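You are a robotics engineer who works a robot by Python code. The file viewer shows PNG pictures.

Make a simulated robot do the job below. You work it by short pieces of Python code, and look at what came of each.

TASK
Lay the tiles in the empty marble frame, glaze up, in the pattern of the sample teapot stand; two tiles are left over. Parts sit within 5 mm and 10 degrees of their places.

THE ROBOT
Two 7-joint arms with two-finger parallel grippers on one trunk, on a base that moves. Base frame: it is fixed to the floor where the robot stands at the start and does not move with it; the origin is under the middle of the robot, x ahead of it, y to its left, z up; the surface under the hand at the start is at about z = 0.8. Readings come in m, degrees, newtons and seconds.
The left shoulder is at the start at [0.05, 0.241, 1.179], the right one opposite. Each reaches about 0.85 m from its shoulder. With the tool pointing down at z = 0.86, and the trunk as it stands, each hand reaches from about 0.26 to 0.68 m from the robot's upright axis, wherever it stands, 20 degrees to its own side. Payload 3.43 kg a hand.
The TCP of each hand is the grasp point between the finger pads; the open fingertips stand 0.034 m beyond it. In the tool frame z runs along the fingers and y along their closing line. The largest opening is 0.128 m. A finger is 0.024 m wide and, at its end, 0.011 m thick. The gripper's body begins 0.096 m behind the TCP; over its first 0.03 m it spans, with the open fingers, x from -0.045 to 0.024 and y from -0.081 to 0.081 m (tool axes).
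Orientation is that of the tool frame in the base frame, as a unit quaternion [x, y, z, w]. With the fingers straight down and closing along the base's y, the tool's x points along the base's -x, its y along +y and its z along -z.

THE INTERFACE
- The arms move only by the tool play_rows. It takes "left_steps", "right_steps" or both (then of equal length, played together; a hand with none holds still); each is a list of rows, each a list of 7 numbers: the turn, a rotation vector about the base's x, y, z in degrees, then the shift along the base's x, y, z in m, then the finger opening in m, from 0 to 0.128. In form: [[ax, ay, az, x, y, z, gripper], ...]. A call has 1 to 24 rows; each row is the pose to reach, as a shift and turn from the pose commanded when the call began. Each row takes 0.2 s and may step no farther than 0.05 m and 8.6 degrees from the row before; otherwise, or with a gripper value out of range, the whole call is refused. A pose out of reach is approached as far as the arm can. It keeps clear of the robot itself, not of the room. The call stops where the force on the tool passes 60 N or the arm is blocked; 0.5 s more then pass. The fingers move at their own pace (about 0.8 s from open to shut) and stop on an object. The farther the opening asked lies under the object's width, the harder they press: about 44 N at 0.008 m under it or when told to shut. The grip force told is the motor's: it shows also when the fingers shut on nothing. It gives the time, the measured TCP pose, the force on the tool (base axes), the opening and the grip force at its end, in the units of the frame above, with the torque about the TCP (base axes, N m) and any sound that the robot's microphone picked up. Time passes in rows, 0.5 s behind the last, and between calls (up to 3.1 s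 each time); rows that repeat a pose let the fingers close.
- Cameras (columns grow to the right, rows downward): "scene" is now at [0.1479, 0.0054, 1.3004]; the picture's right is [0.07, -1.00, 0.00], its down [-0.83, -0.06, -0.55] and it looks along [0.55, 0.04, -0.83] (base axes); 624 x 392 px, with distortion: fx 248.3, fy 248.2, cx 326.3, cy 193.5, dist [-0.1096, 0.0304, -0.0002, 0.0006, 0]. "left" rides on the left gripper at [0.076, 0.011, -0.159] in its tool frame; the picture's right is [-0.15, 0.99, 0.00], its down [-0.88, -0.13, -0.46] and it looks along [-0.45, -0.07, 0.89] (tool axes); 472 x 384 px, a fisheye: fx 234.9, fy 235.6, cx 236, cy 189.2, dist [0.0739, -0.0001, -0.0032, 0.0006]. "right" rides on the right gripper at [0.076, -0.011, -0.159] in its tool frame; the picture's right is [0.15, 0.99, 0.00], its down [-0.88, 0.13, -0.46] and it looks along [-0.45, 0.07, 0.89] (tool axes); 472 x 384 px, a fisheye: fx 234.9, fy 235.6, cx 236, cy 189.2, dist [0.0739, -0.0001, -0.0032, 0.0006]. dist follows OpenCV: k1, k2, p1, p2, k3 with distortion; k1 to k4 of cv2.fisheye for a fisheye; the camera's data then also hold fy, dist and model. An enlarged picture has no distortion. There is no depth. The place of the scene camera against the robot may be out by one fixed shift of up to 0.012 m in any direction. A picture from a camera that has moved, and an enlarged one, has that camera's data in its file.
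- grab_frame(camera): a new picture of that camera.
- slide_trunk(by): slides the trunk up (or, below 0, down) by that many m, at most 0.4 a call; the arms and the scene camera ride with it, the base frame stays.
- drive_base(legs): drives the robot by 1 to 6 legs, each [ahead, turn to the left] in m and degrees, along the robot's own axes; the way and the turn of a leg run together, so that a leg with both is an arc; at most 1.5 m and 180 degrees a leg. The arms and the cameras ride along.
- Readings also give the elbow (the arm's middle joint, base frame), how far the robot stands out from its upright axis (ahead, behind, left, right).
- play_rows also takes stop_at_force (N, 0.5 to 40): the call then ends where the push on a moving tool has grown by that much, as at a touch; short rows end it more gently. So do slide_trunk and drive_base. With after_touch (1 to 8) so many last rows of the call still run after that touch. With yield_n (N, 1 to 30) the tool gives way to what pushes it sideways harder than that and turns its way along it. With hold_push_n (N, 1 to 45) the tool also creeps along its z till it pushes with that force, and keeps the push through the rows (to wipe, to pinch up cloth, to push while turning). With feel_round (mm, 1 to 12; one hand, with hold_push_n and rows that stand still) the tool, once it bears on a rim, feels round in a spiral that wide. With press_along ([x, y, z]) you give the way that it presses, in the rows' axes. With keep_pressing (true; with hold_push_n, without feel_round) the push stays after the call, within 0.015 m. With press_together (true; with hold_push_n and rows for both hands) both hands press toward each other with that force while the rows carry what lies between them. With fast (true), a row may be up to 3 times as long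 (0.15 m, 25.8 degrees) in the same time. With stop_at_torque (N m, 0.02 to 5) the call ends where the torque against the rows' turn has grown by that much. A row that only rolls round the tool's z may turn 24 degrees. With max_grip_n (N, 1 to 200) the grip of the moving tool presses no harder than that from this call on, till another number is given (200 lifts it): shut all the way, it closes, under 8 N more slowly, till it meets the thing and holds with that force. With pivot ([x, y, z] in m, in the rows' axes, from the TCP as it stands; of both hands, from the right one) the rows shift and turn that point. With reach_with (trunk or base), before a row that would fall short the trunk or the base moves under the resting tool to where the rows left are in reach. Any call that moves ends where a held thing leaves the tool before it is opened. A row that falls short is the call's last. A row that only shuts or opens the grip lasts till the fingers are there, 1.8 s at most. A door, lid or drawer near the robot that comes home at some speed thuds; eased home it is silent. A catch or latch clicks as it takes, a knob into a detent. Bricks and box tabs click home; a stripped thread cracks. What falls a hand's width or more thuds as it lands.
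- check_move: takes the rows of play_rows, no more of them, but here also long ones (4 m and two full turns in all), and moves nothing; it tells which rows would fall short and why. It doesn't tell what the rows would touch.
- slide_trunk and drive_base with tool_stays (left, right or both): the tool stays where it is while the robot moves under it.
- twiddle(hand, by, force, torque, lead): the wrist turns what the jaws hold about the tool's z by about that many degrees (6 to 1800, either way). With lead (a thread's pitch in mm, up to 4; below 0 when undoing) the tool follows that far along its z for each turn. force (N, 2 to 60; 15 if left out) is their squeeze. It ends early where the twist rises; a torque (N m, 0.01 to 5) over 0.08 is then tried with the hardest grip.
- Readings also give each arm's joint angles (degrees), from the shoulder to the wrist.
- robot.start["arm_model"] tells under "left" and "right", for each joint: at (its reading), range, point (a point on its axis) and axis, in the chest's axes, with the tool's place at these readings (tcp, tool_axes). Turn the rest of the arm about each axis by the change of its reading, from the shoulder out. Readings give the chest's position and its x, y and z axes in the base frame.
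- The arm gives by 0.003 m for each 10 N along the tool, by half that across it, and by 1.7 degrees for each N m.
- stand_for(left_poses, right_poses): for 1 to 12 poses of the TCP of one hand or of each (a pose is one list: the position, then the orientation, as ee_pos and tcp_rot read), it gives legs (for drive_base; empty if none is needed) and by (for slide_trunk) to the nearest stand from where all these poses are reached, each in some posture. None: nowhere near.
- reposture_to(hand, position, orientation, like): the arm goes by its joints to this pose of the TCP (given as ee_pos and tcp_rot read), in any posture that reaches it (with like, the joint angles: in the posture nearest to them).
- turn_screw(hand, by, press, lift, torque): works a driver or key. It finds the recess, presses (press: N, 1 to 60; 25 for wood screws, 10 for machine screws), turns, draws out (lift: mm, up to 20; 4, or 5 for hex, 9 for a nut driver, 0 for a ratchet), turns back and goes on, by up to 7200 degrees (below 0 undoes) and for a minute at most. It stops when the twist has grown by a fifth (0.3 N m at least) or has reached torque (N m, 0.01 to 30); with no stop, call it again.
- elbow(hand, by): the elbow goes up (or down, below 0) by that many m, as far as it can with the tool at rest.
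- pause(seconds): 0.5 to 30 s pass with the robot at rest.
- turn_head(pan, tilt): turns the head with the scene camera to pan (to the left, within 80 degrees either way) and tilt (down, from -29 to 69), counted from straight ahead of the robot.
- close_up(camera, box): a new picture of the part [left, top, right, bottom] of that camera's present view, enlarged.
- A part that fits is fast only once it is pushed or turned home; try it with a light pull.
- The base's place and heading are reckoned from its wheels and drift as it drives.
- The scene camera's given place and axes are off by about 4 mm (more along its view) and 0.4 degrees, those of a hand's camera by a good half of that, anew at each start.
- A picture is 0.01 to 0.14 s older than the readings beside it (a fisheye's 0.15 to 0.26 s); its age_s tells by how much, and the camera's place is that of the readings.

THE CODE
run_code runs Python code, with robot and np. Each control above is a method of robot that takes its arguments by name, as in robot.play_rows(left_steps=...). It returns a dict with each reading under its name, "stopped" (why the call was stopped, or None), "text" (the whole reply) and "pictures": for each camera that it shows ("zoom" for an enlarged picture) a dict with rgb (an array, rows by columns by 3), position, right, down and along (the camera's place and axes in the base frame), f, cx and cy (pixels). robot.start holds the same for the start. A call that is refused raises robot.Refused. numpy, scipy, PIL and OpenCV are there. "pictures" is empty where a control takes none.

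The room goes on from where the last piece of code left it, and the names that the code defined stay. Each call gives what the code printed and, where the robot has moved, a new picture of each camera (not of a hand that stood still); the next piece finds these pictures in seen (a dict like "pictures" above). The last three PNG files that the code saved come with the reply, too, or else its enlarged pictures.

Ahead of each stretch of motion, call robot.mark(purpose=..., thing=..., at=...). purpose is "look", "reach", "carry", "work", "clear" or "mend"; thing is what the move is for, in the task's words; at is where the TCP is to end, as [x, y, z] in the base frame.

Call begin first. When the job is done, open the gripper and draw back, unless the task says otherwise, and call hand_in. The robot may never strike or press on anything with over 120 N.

Request:
begin()

```text
The code runs in /workdir/runs/start0.
clock: 0.0
left_ee_pos: [0.3248, 0.183, 1.0639]
left_tcp_rot: [-0.001, 1.0, -0.001, 0.001]
left_ft_force: [0.0, -0.1, -0.5]
left_ft_torque: [-0.01, -0.02, 0.03]
left_finger_gap: 0.1279
left_grip_force: 0.0
left_joint angles: [113.4, 51.2, -89.5, 127.5, 113.2, -95.7, 77.6]
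left_elbow: [0.2427, 0.4693, 1.2611]
right_ee_pos: [0.4267, -0.1089, 1.0966]
right_tcp_rot: [0.0, 1.0, 0.0, 0.0]
right_ft_force: [0.7, -1.1, 0.4]
right_ft_torque: [0.01, -0.01, 0.04]
right_finger_gap: 0.128
right_grip_force: 0.0
right_joint angles: [94.6, 27.3, -67.4, 98.7, -81.6, 113.7, -106.0]
right_elbow: [0.3319, -0.3675, 1.2091]
trunk travel left (down, up): [-0.35, 0.051]
robot x, y, heading: [-0.0006, -0.0025, 0.2]
stands out: [0.472, 0.28, 0.529, 0.434]
chest position: [-0.0012, 0.0006, 1.1785]
chest axes: [[1.0, 0.0, 0.0], [0.0, 1.0, 0.0], [0.0, 0.0, 1.0]]
head pan, tilt: [4.0, 56.3]
at 0 s; pictures: scene, right, left
```

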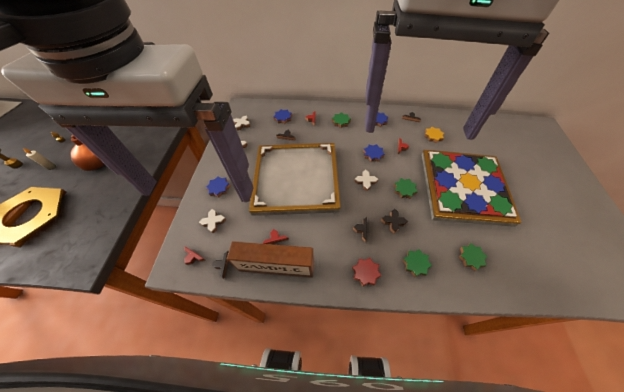

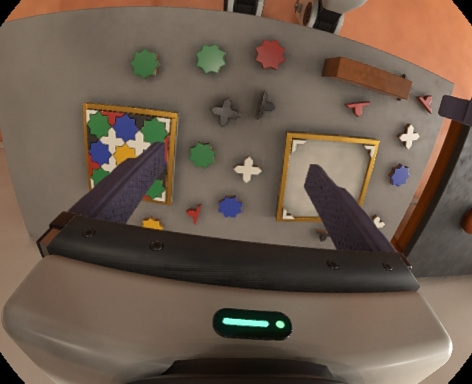

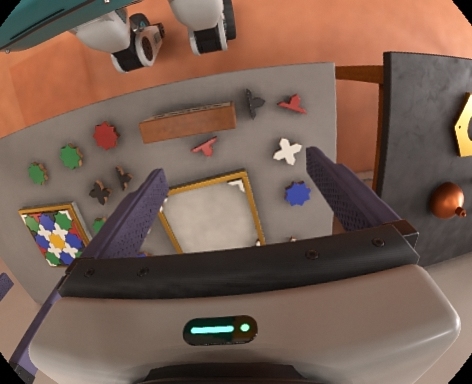

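```python
import pickle, os
print(os.getcwd())
print(robot.start.keys())
for k,v in robot.start['pictures'].items():
    print(k,{a:(b if a!='rgb' else b.shape) for a,b in v.items()})
from PIL import Image
def save(p,n):
    Image.fromarray(p['rgb']).save(n)
r=robot.close_up(camera='scene',box=[410,135,530,235]); print(r['text']); zs=r['pictures']['zoom']; print({a:(b if a!='rgb' else b.shape) for a,b in zs.items()})
r=robot.close_up(camera='scene',box=[230,130,360,225]); zf=r['pictures']['zoom']
r=robot.close_up(camera='scene',box=[170,90,530,310]); za=r['pictures']['zoom']
```

```text
/workdir/runs/start0
dict_keys(['stopped', 'text', 'clock', 'left_ee_pos', 'left_tcp_rot', 'left_ft_force', 'left_ft_torque', 'left_finger_gap', 'left_grip_force', 'left_joint angles', 'left_elbow', 'right_ee_pos', 'right_tcp_rot', 'right_ft_force', 'right_ft_torque', 'right_finger_gap', 'right_grip_force', 'right_joint angles', 'right_elbow', 'trunk travel left (down, up)', 'robot x, y, heading', 'stands out', 'chest position', 'chest axes', 'head pan, tilt', 'pictures', 'arm_model'])
scene {'position': array([0.1479, 0.0054, 1.3004]), 'right': array([ 0.0691, -0.9976,  0.    ]), 'down': array([-0.8302, -0.0575, -0.5545]), 'along': array([ 0.5531,  0.0383, -0.8322]), 'f': 248.3, 'cx': 326.3, 'cy': 193.5, 'fy': 248.2, 'dist': array([-0.1096,  0.0304, -0.0002,  0.0006,  0.    ]), 'model': 'radial', 'age_s': 0.052, 'rgb': (392, 624, 3)}
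right {'position': array([ 0.3503, -0.1213,  1.2561]), 'right': array([-1.471e-01,  9.891e-01,  3.000e-04]), 'down': array([0.8802, 0.1307, 0.4564]), 'along': array([ 0.4514,  0.0673, -0.8898]), 'f': 234.9, 'cx': 236.0, 'cy': 189.2, 'fy': 235.6, 'dist': array([ 0.0739, -0.0001, -0.0032,  0.0006]), 'model': 'fisheye', 'age_s': 0.182, 'rgb': (384, 472, 3)}
left {'position': array([0.2484, 0.1953, 1.2245]), 'right': array([ 1.451e-01,  9.894e-01, -7.000e-04]), 'down': array([ 0.88  , -0.1287,  0.4572]), 'along': array([ 0.4523, -0.0669, -0.8893]), 'f': 234.9, 'cx': 236.0, 'cy': 189.2, 'fy': 235.6, 'dist': array([ 0.0739, -0.0001, -0.0032,  0.0006]), 'model': 'fisheye', 'age_s': 0.187, 'rgb': (384, 472, 3)}
3.61 times; it has an f, cx and cy of its own
{'position': array([0.1479, 0.0054, 1.3004]), 'right': array([ 0.0691, -0.9976,  0.    ]), 'down': array([-0.8302, -0.0575, -0.5545]), 'along': array([ 0.5531,  0.0383, -0.8322]), 'f': 897.5, 'cx': -236.6, 'cy': 227.1, 'age_s': 0.052, 'rgb': (388, 624, 3)}
at 0 s; pictures: 002_zoom.png, 003_zoom.png, 004_zoom.png
```

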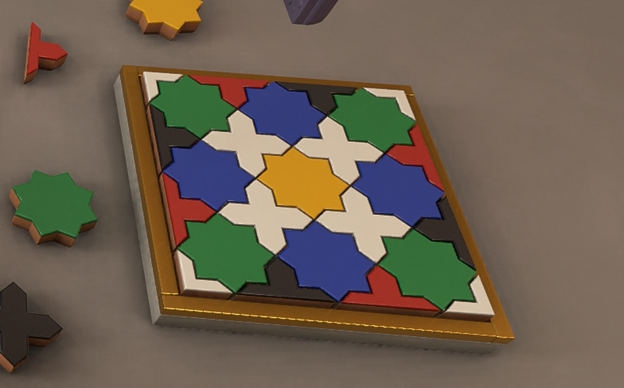

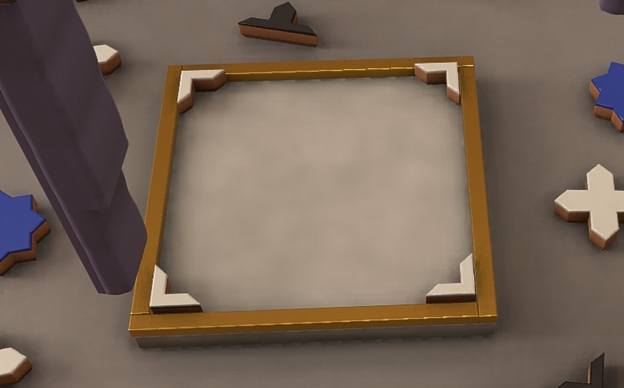

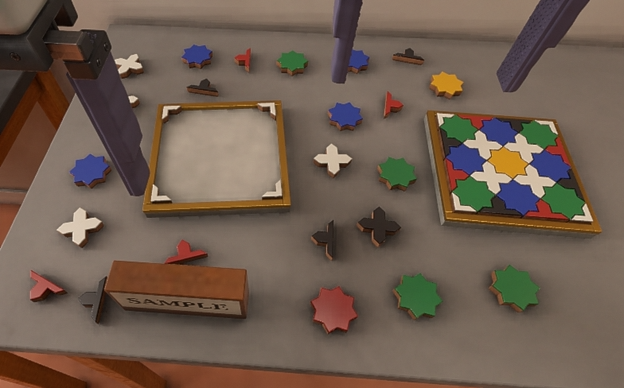

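```python
import cv2
def zoom(cam,box,name=None):
    r=robot.close_up(camera=cam,box=[int(b) for b in box]); z=r['pictures']['zoom']
    return z
zs=zoom('right',[70,90,190,215])
z2=zoom('right',[265,115,395,235])
z3=zoom('left',[150,160,280,265])
```

```text
at 0 s; pictures: 005_zoom.png, 006_zoom.png, 007_zoom.png
```

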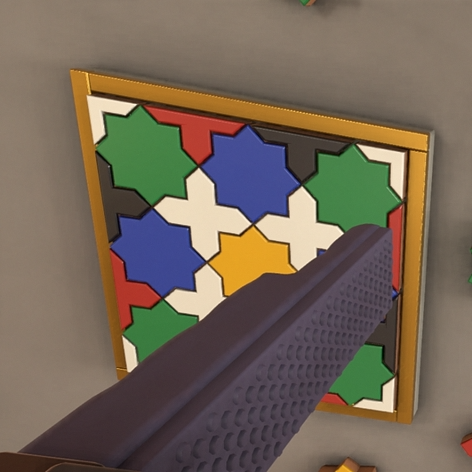

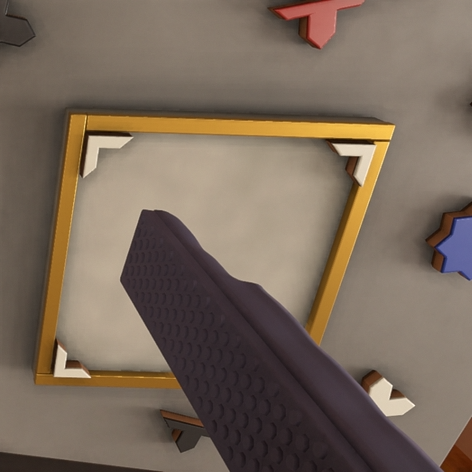

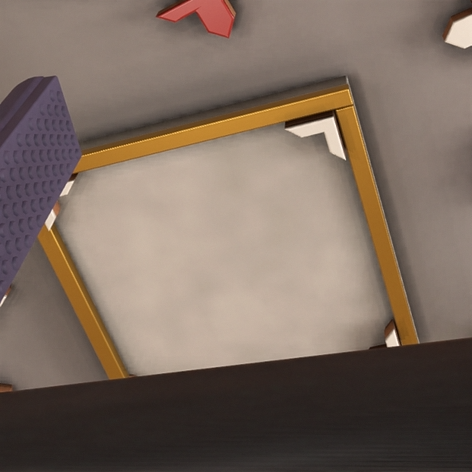

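```python
def proj(p,P):
    P=np.asarray(P,float); d=P-p['position']
    x=d@p['right']; y=d@p['down']; z=d@p['along']
    m=p.get('model')
    a=x/z; b=y/z
    fy=p.get('fy',p['f'])
    if m=='radial':
        k1,k2,p1,p2,k3=p['dist']; r2=a*a+b*b
        s=1+k1*r2+k2*r2*r2+k3*r2**3
        a,b=a*s+2*p1*a*b+p2*(r2+2*a*a), b*s+p1*(r2+2*b*b)+2*p2*a*b
    elif m=='fisheye':
        r=np.sqrt(x*x+y*y)+1e-12; th=np.arctan2(r,z); k=p['dist']
        td=th*(1+k[0]*th**2+k[1]*th**4+k[2]*th**6+k[3]*th**8)
        a=x/r*td; b=y/r*td
    return np.stack([p['f']*a+p['cx'],fy*b+p['cy']],-1)
def ray(p,uv):
    uv=np.asarray(uv,float); fy=p.get('fy',p['f']); m=p.get('model')
    K=np.array([[p['f'],0,p['cx']],[0,fy,p['cy']],[0,0,1]])
    pts=uv.reshape(-1,1,2)
    if m=='radial': n=cv2.undistortPoints(pts,K,np.array(p['dist'])).reshape(-1,2)
    elif m=='fisheye': n=cv2.fisheye.undistortPoints(pts,K,np.array(p['dist']).reshape(4,1)).reshape(-1,2)
    else: n=(pts.reshape(-1,2)-[p['cx'],p['cy']])/[p['f'],fy]
    d=n[:,:1]*p['right']+n[:,1:]*p['down']+p['along']
    d/=np.linalg.norm(d,axis=1,keepdims=True)
    return d.reshape(uv.shape[:-1]+(3,))
def onplane(p,uv,z):
    d=ray(p,uv); t=(z-p['position'][2])/d[...,2]
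    return p['position']+d*t[...,None]
def tri(obs):
    A=np.zeros((3,3)); b=np.zeros(3)
    for p,uv in obs:
        d=ray(p,uv); M=np.eye(3)-np.outer(d,d); A+=M; b+=M@p['position']
    X=np.linalg.solve(A,b)
    res=[np.linalg.norm((np.eye(3)-np.outer(ray(p,uv),ray(p,uv)))@(X-p['position'])) for p,uv in obs]
    return X,res
def ortho(pics,z,x0,x1,y0,y1,res=0.0005):
    # picture: up = +x, left = +y
    xs=np.arange(x1,x0,-res); ys=np.arange(y1,y0,-res)
    X,Y=np.meshgrid(xs,ys,indexing='ij'); P=np.stack([X,Y,np.full_like(X,z)],-1)
    out=np.zeros(X.shape+(3,),np.uint8); best=np.full(X.shape,-1e9)
    for p in pics:
        uv=proj(p,P).astype(np.float32); h,w=p['rgb'].shape[:2]
        m=np.minimum(np.minimum(uv[...,0],w-1-uv[...,0]),np.minimum(uv[...,1],h-1-uv[...,1]))
        im=cv2.remap(p['rgb'],uv[...,0],uv[...,1],cv2.INTER_CUBIC)
        k=(m>best)&(m>0); out[k]=im[k]; best[k]=m[k]
    return out
def sweep(cam,box,w,h,ov=0.85):
    L=[]
    nx=max(1,int(np.ceil((box[2]-box[0]-w)/(w*ov)))+1); ny=max(1,int(np.ceil((box[3]-box[1]-h)/(h*ov)))+1)
    for y in np.linspace(box[1],max(box[1],box[3]-h),ny):
        for x in np.linspace(box[0],max(box[0],box[2]-w),nx):
            L.append(zoom(cam,[x,y,x+w,y+h]))
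    return L
S0=sweep('scene',[160,90,540,305],104,65)
R0=sweep('right',[70,25,450,260],80,65)
L0=sweep('left',[10,75,340,275],80,65)
print(len(S0),len(R0),len(L0), S0[0]['rgb'].shape, R0[0]['rgb'].shape)
st=robot.start['pictures']
# frame outer corners (top of brass)
X,res=tri([(zf,[129,331]),(z2,[394,125]),(z3,[349,89])]); print(X,res)
X,res=tri([(zf,[496,316]),(z2,[71,114])]); print(X,res)
X,res=tri([(zf,[473,57]),(z2,[36,384])]); print(X,res)
for n,L in [('s',S0),('r',R0),('l',L0)]:
    Image.fromarray(ortho(L,0.81,0.2,0.72,-0.42,0.32,0.0006)).save(f'o_{n}.png')
```

```text
20 30 20 (388, 624, 3) (472, 472, 3)
[0.41378453 0.19209258 0.82186978] [np.float64(0.00796410211607922), np.float64(0.0019706681994198336), np.float64(0.006396605948488734)]
[ 0.44083646 -0.00568214  0.80505226] [np.float64(0.0005391555223480637), np.float64(0.0005391555223480845)]
[0.64617537 0.01840016 0.8073766 ] [np.float64(0.0009044220497097875), np.float64(0.000904422049709922)]
at 0 s; pictures: o_s.png, o_r.png, o_l.png
```

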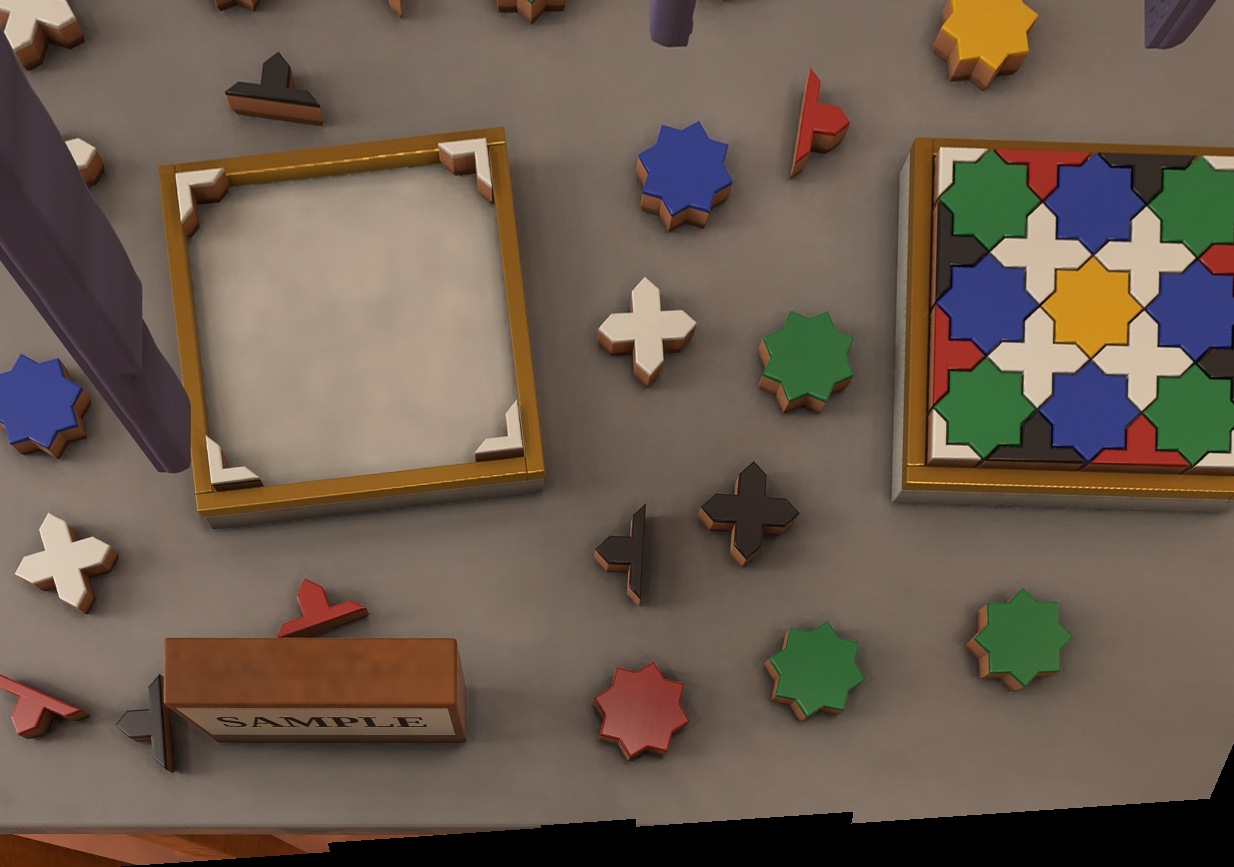

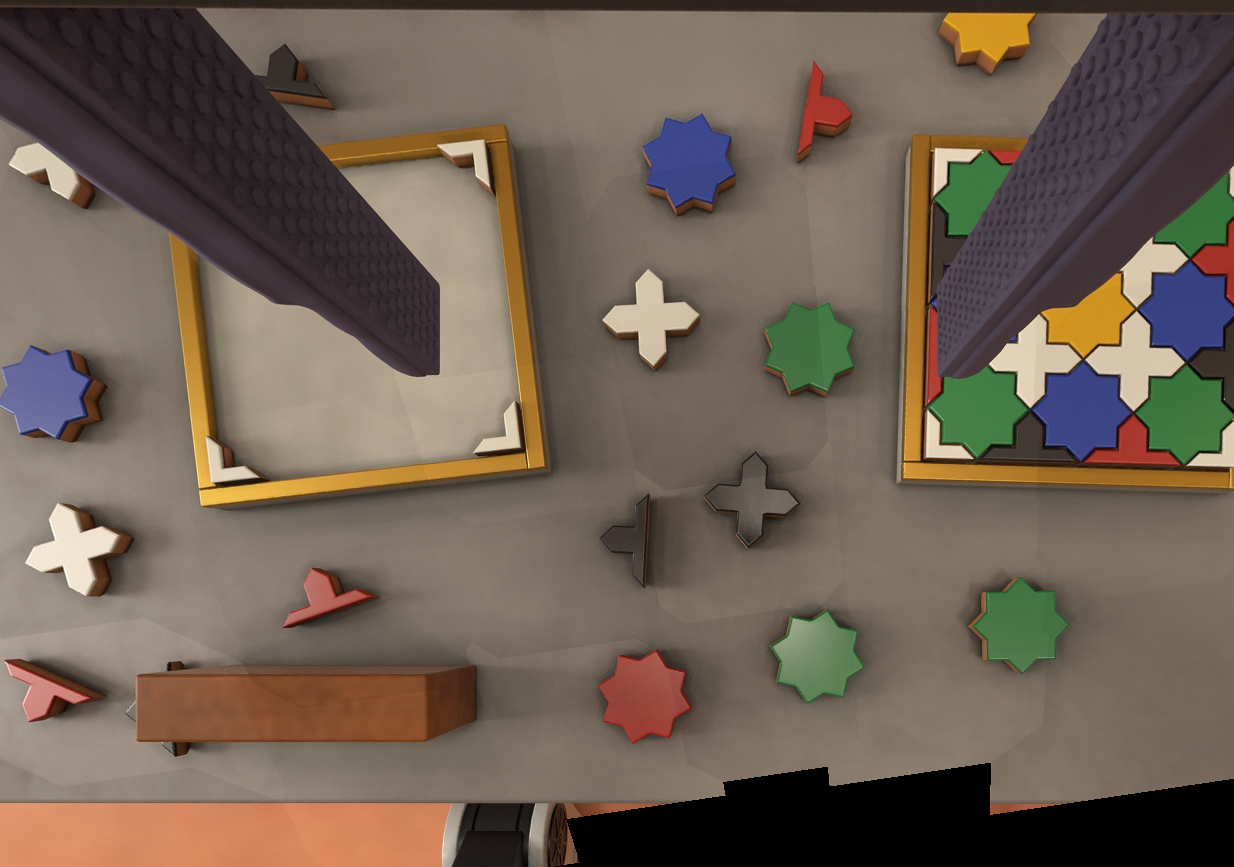

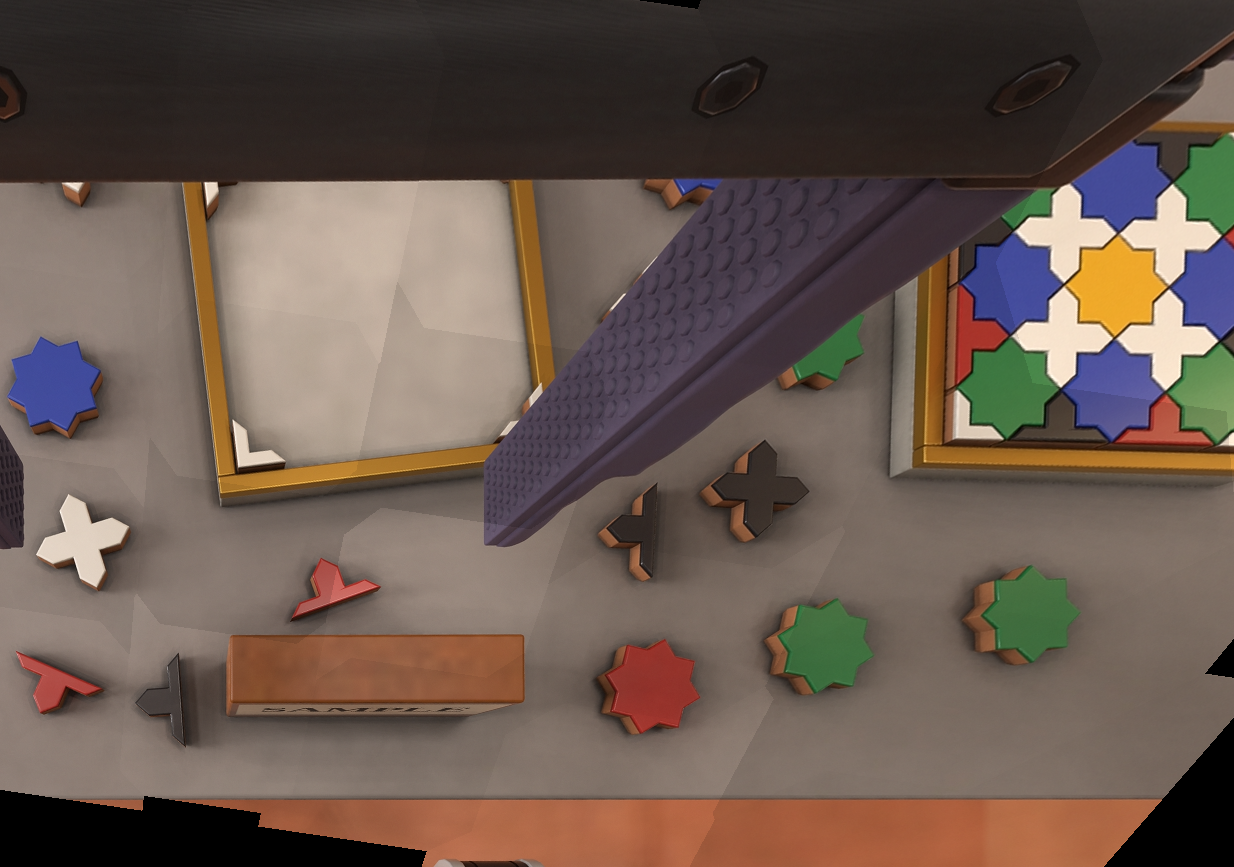

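```python
a=zoom('scene',[425,175,529,240]); b=zoom('left',[70,115,149,194]); c=zoom('right',[80,98,159,177]); d=zoom('right',[275,120,354,199]); e=zoom('scene',[300,135,404,200]); f_=zoom('left',[200,150,279,229])
def up(p,s=2): return cv2.resize(p['rgb'],None,fx=s,fy=s,interpolation=cv2.INTER_CUBIC)
Image.fromarray(np.vstack([up(a),up(e)])).save('a.png')
Image.fromarray(np.hstack([up(b),up(c)])).save('b.png')
Image.fromarray(np.hstack([up(d),up(f_)])).save('c.png')
print(a['f'],b['f'],c['f'],d['f'])
print(robot.start['arm_model'])
```

```text
1325.4 1035.1 1048.3 1228.7
{'left': {'at': [113.4, 51.24, -89.48, 127.48, 113.15, -95.74, 77.63], 'range': [[-66.0, 170.0], [-23.0, 147.0], [-147.0, 147.0], [2.0, 144.0], [-164.0, 164.0], [-115.0, 115.0], [-172.0, 172.0]], 'point': [[0.05, 0.1768, 0.0], [0.05, 0.2412, 0.0], [0.1034, 0.3137, 0.0231], [0.2424, 0.4704, 0.0834], [0.2808, 0.3819, 0.101], [0.3247, 0.1837, 0.1216], [0.3247, 0.1837, 0.0666]], 'axis': [[0.0, -1.0, 0.0], [-0.3971, 0.0, 0.9178], [-0.5746, -0.7798, -0.2486], [0.4037, -0.0057, -0.9149], [-0.2153, 0.9713, -0.1011], [-0.9763, -0.2164, 0.0004], [0.0002, 0.0011, 1.0]], 'slides': [False, False, False, False, False, False, False], 'tcp': [0.3247, 0.1835, -0.1144], 'tool_axes': [[-1.0, -0.0022, 0.0002], [-0.0022, 1.0, -0.0011], [-0.0002, -0.0011, -1.0]]}, 'right': {'at': [94.62, 27.25, -67.39, 98.71, -81.59, 113.68, -105.95], 'range': [[-66.0, 170.0], [-23.0, 147.0], [-147.0, 147.0], [2.0, 144.0], [-164.0, 164.0], [-115.0, 115.0], [-172.0, 172.0]], 'point': [[0.05, -0.1767, 0.0], [0.05, -0.2411, 0.0], [0.1324, -0.2837, 0.0067], [0.3325, -0.3667, 0.0305], [0.3754, -0.2887, 0.0718], [0.4267, -0.1091, 0.1537], [0.4267, -0.1091, 0.0987]], 'axis': [[0.0, -1.0, 0.0], [0.0805, 0.0, -0.9968], [0.8861, -0.4579, 0.0716], [-0.2499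, -0.3418, 0.906], [0.2517, 0.8805, 0.4016], [-0.9615, 0.2749, 0.0], [0.0, 0.0, -1.0]], 'slides': [False, False, False, False, False, False, False], 'tcp': [0.4267, -0.1091, -0.0823], 'tool_axes': [[-1.0, 0.0, 0.0], [0.0, 1.0, 0.0], [0.0, 0.0, -1.0]]}}
at 0 s; pictures: a.png, b.png, c.png
```

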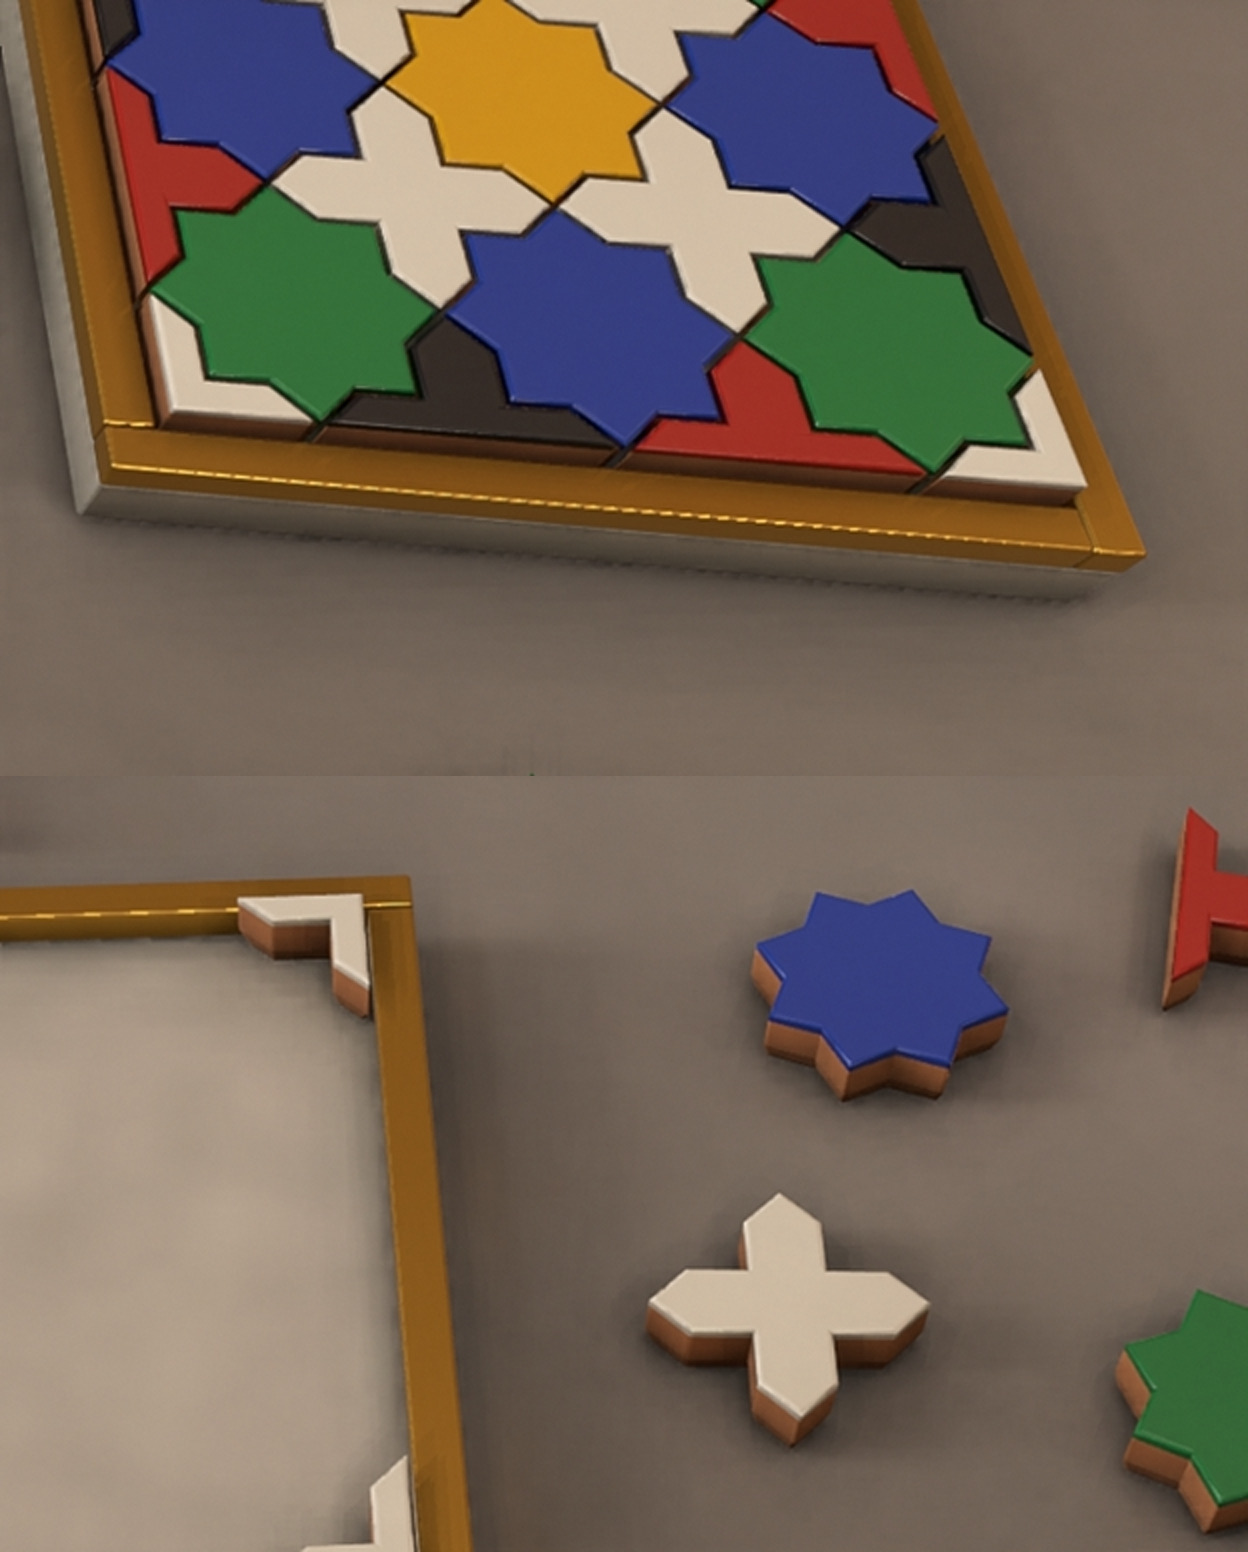

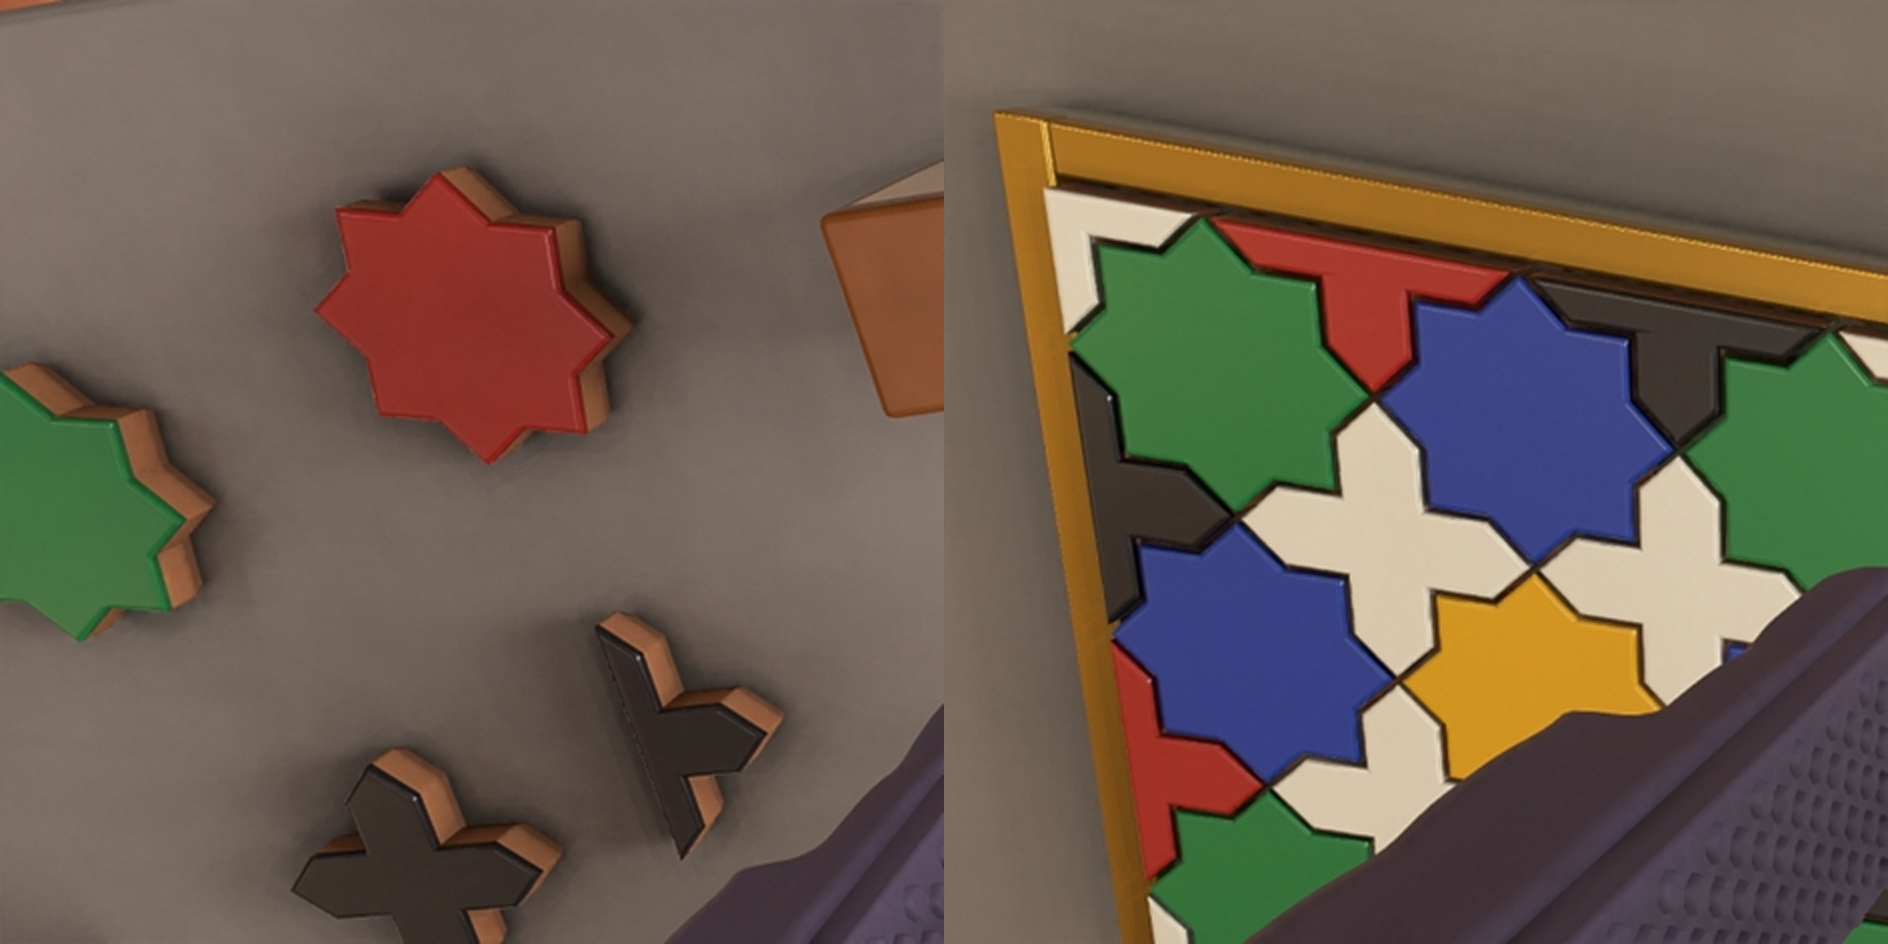

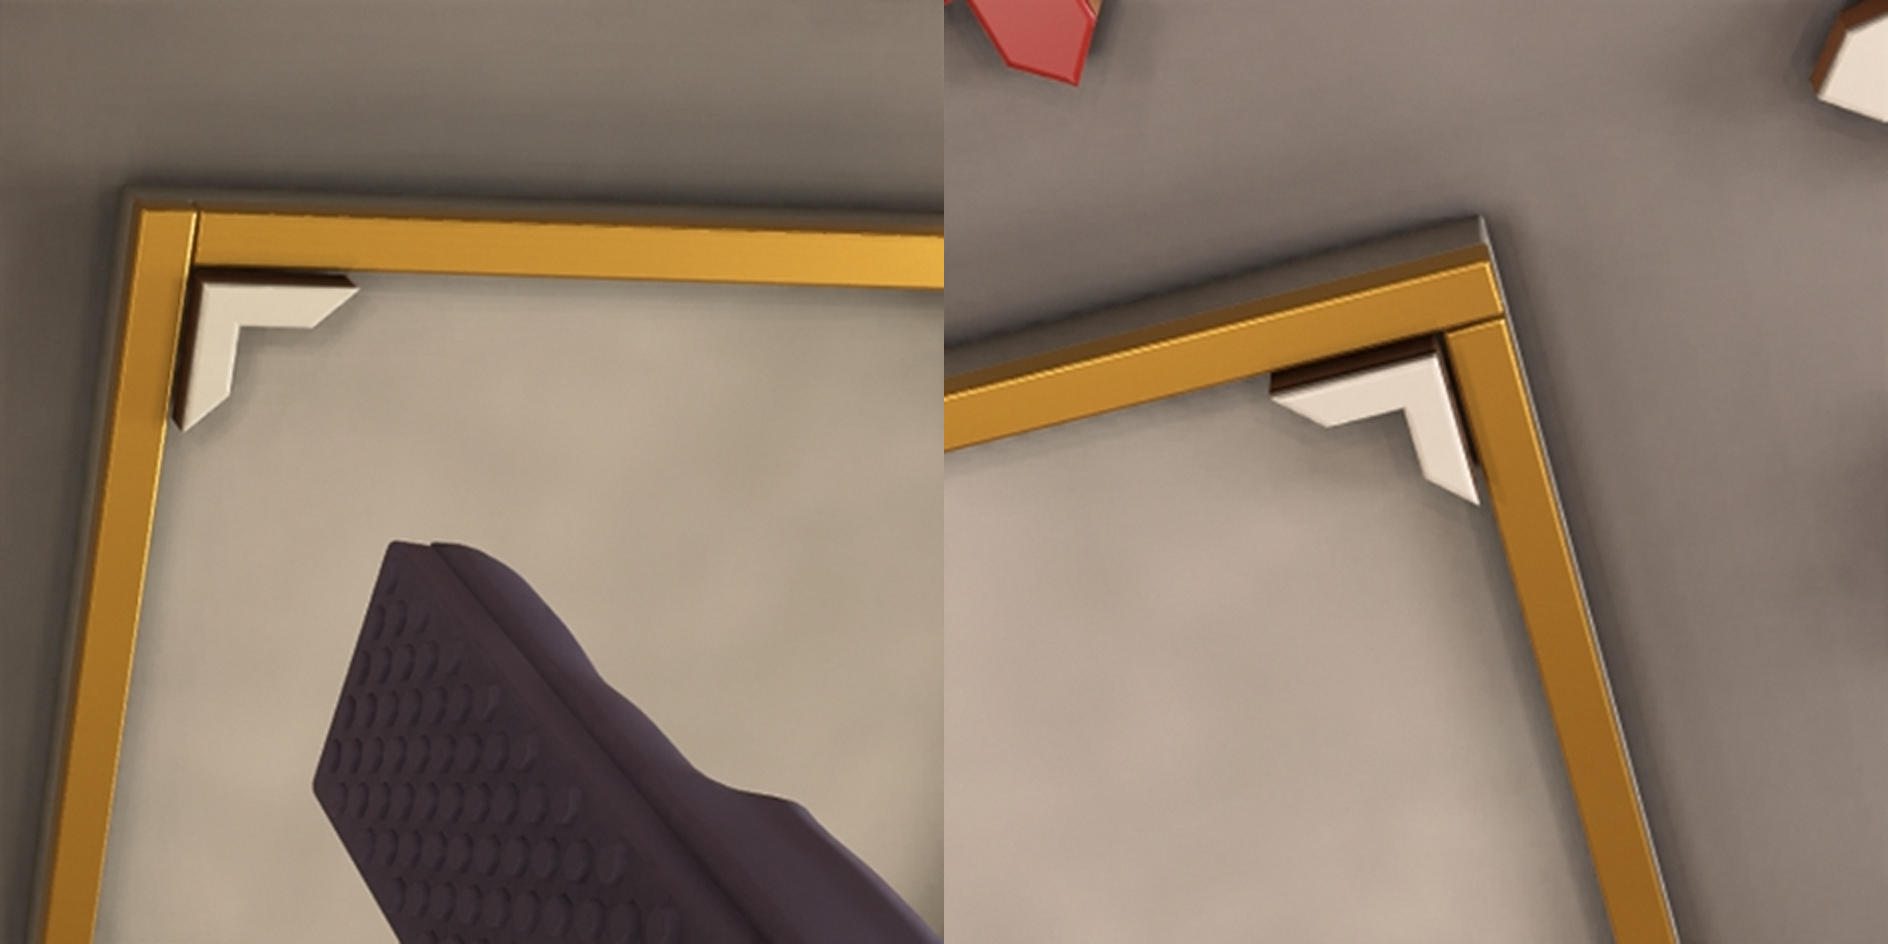

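```python
im=ortho(S0,0.807,0.22,0.84,-0.48,0.38,0.0006)
im=np.ascontiguousarray(im)
for x in np.arange(0.3,0.84,0.1):
    v=int(round((0.84-x)/0.0006)); cv2.line(im,(0,v),(im.shape[1],v),(255,255,255),1); cv2.putText(im,f'{x:.1f}',(2,v-3),0,0.5,(255,255,0),1)
for y in np.arange(-0.4,0.38,0.1):
    u=int(round((0.38-y)/0.0006)); cv2.line(im,(u,0),(u,im.shape[0]),(255,255,255),1); cv2.putText(im,f'{y:.1f}',(u+2,15),0,0.5,(255,255,0),1)
Image.fromarray(im).save('a.png'); print(im.shape)
```

```text
(1034, 1434, 3)
at 0 s; pictures: a.png
```

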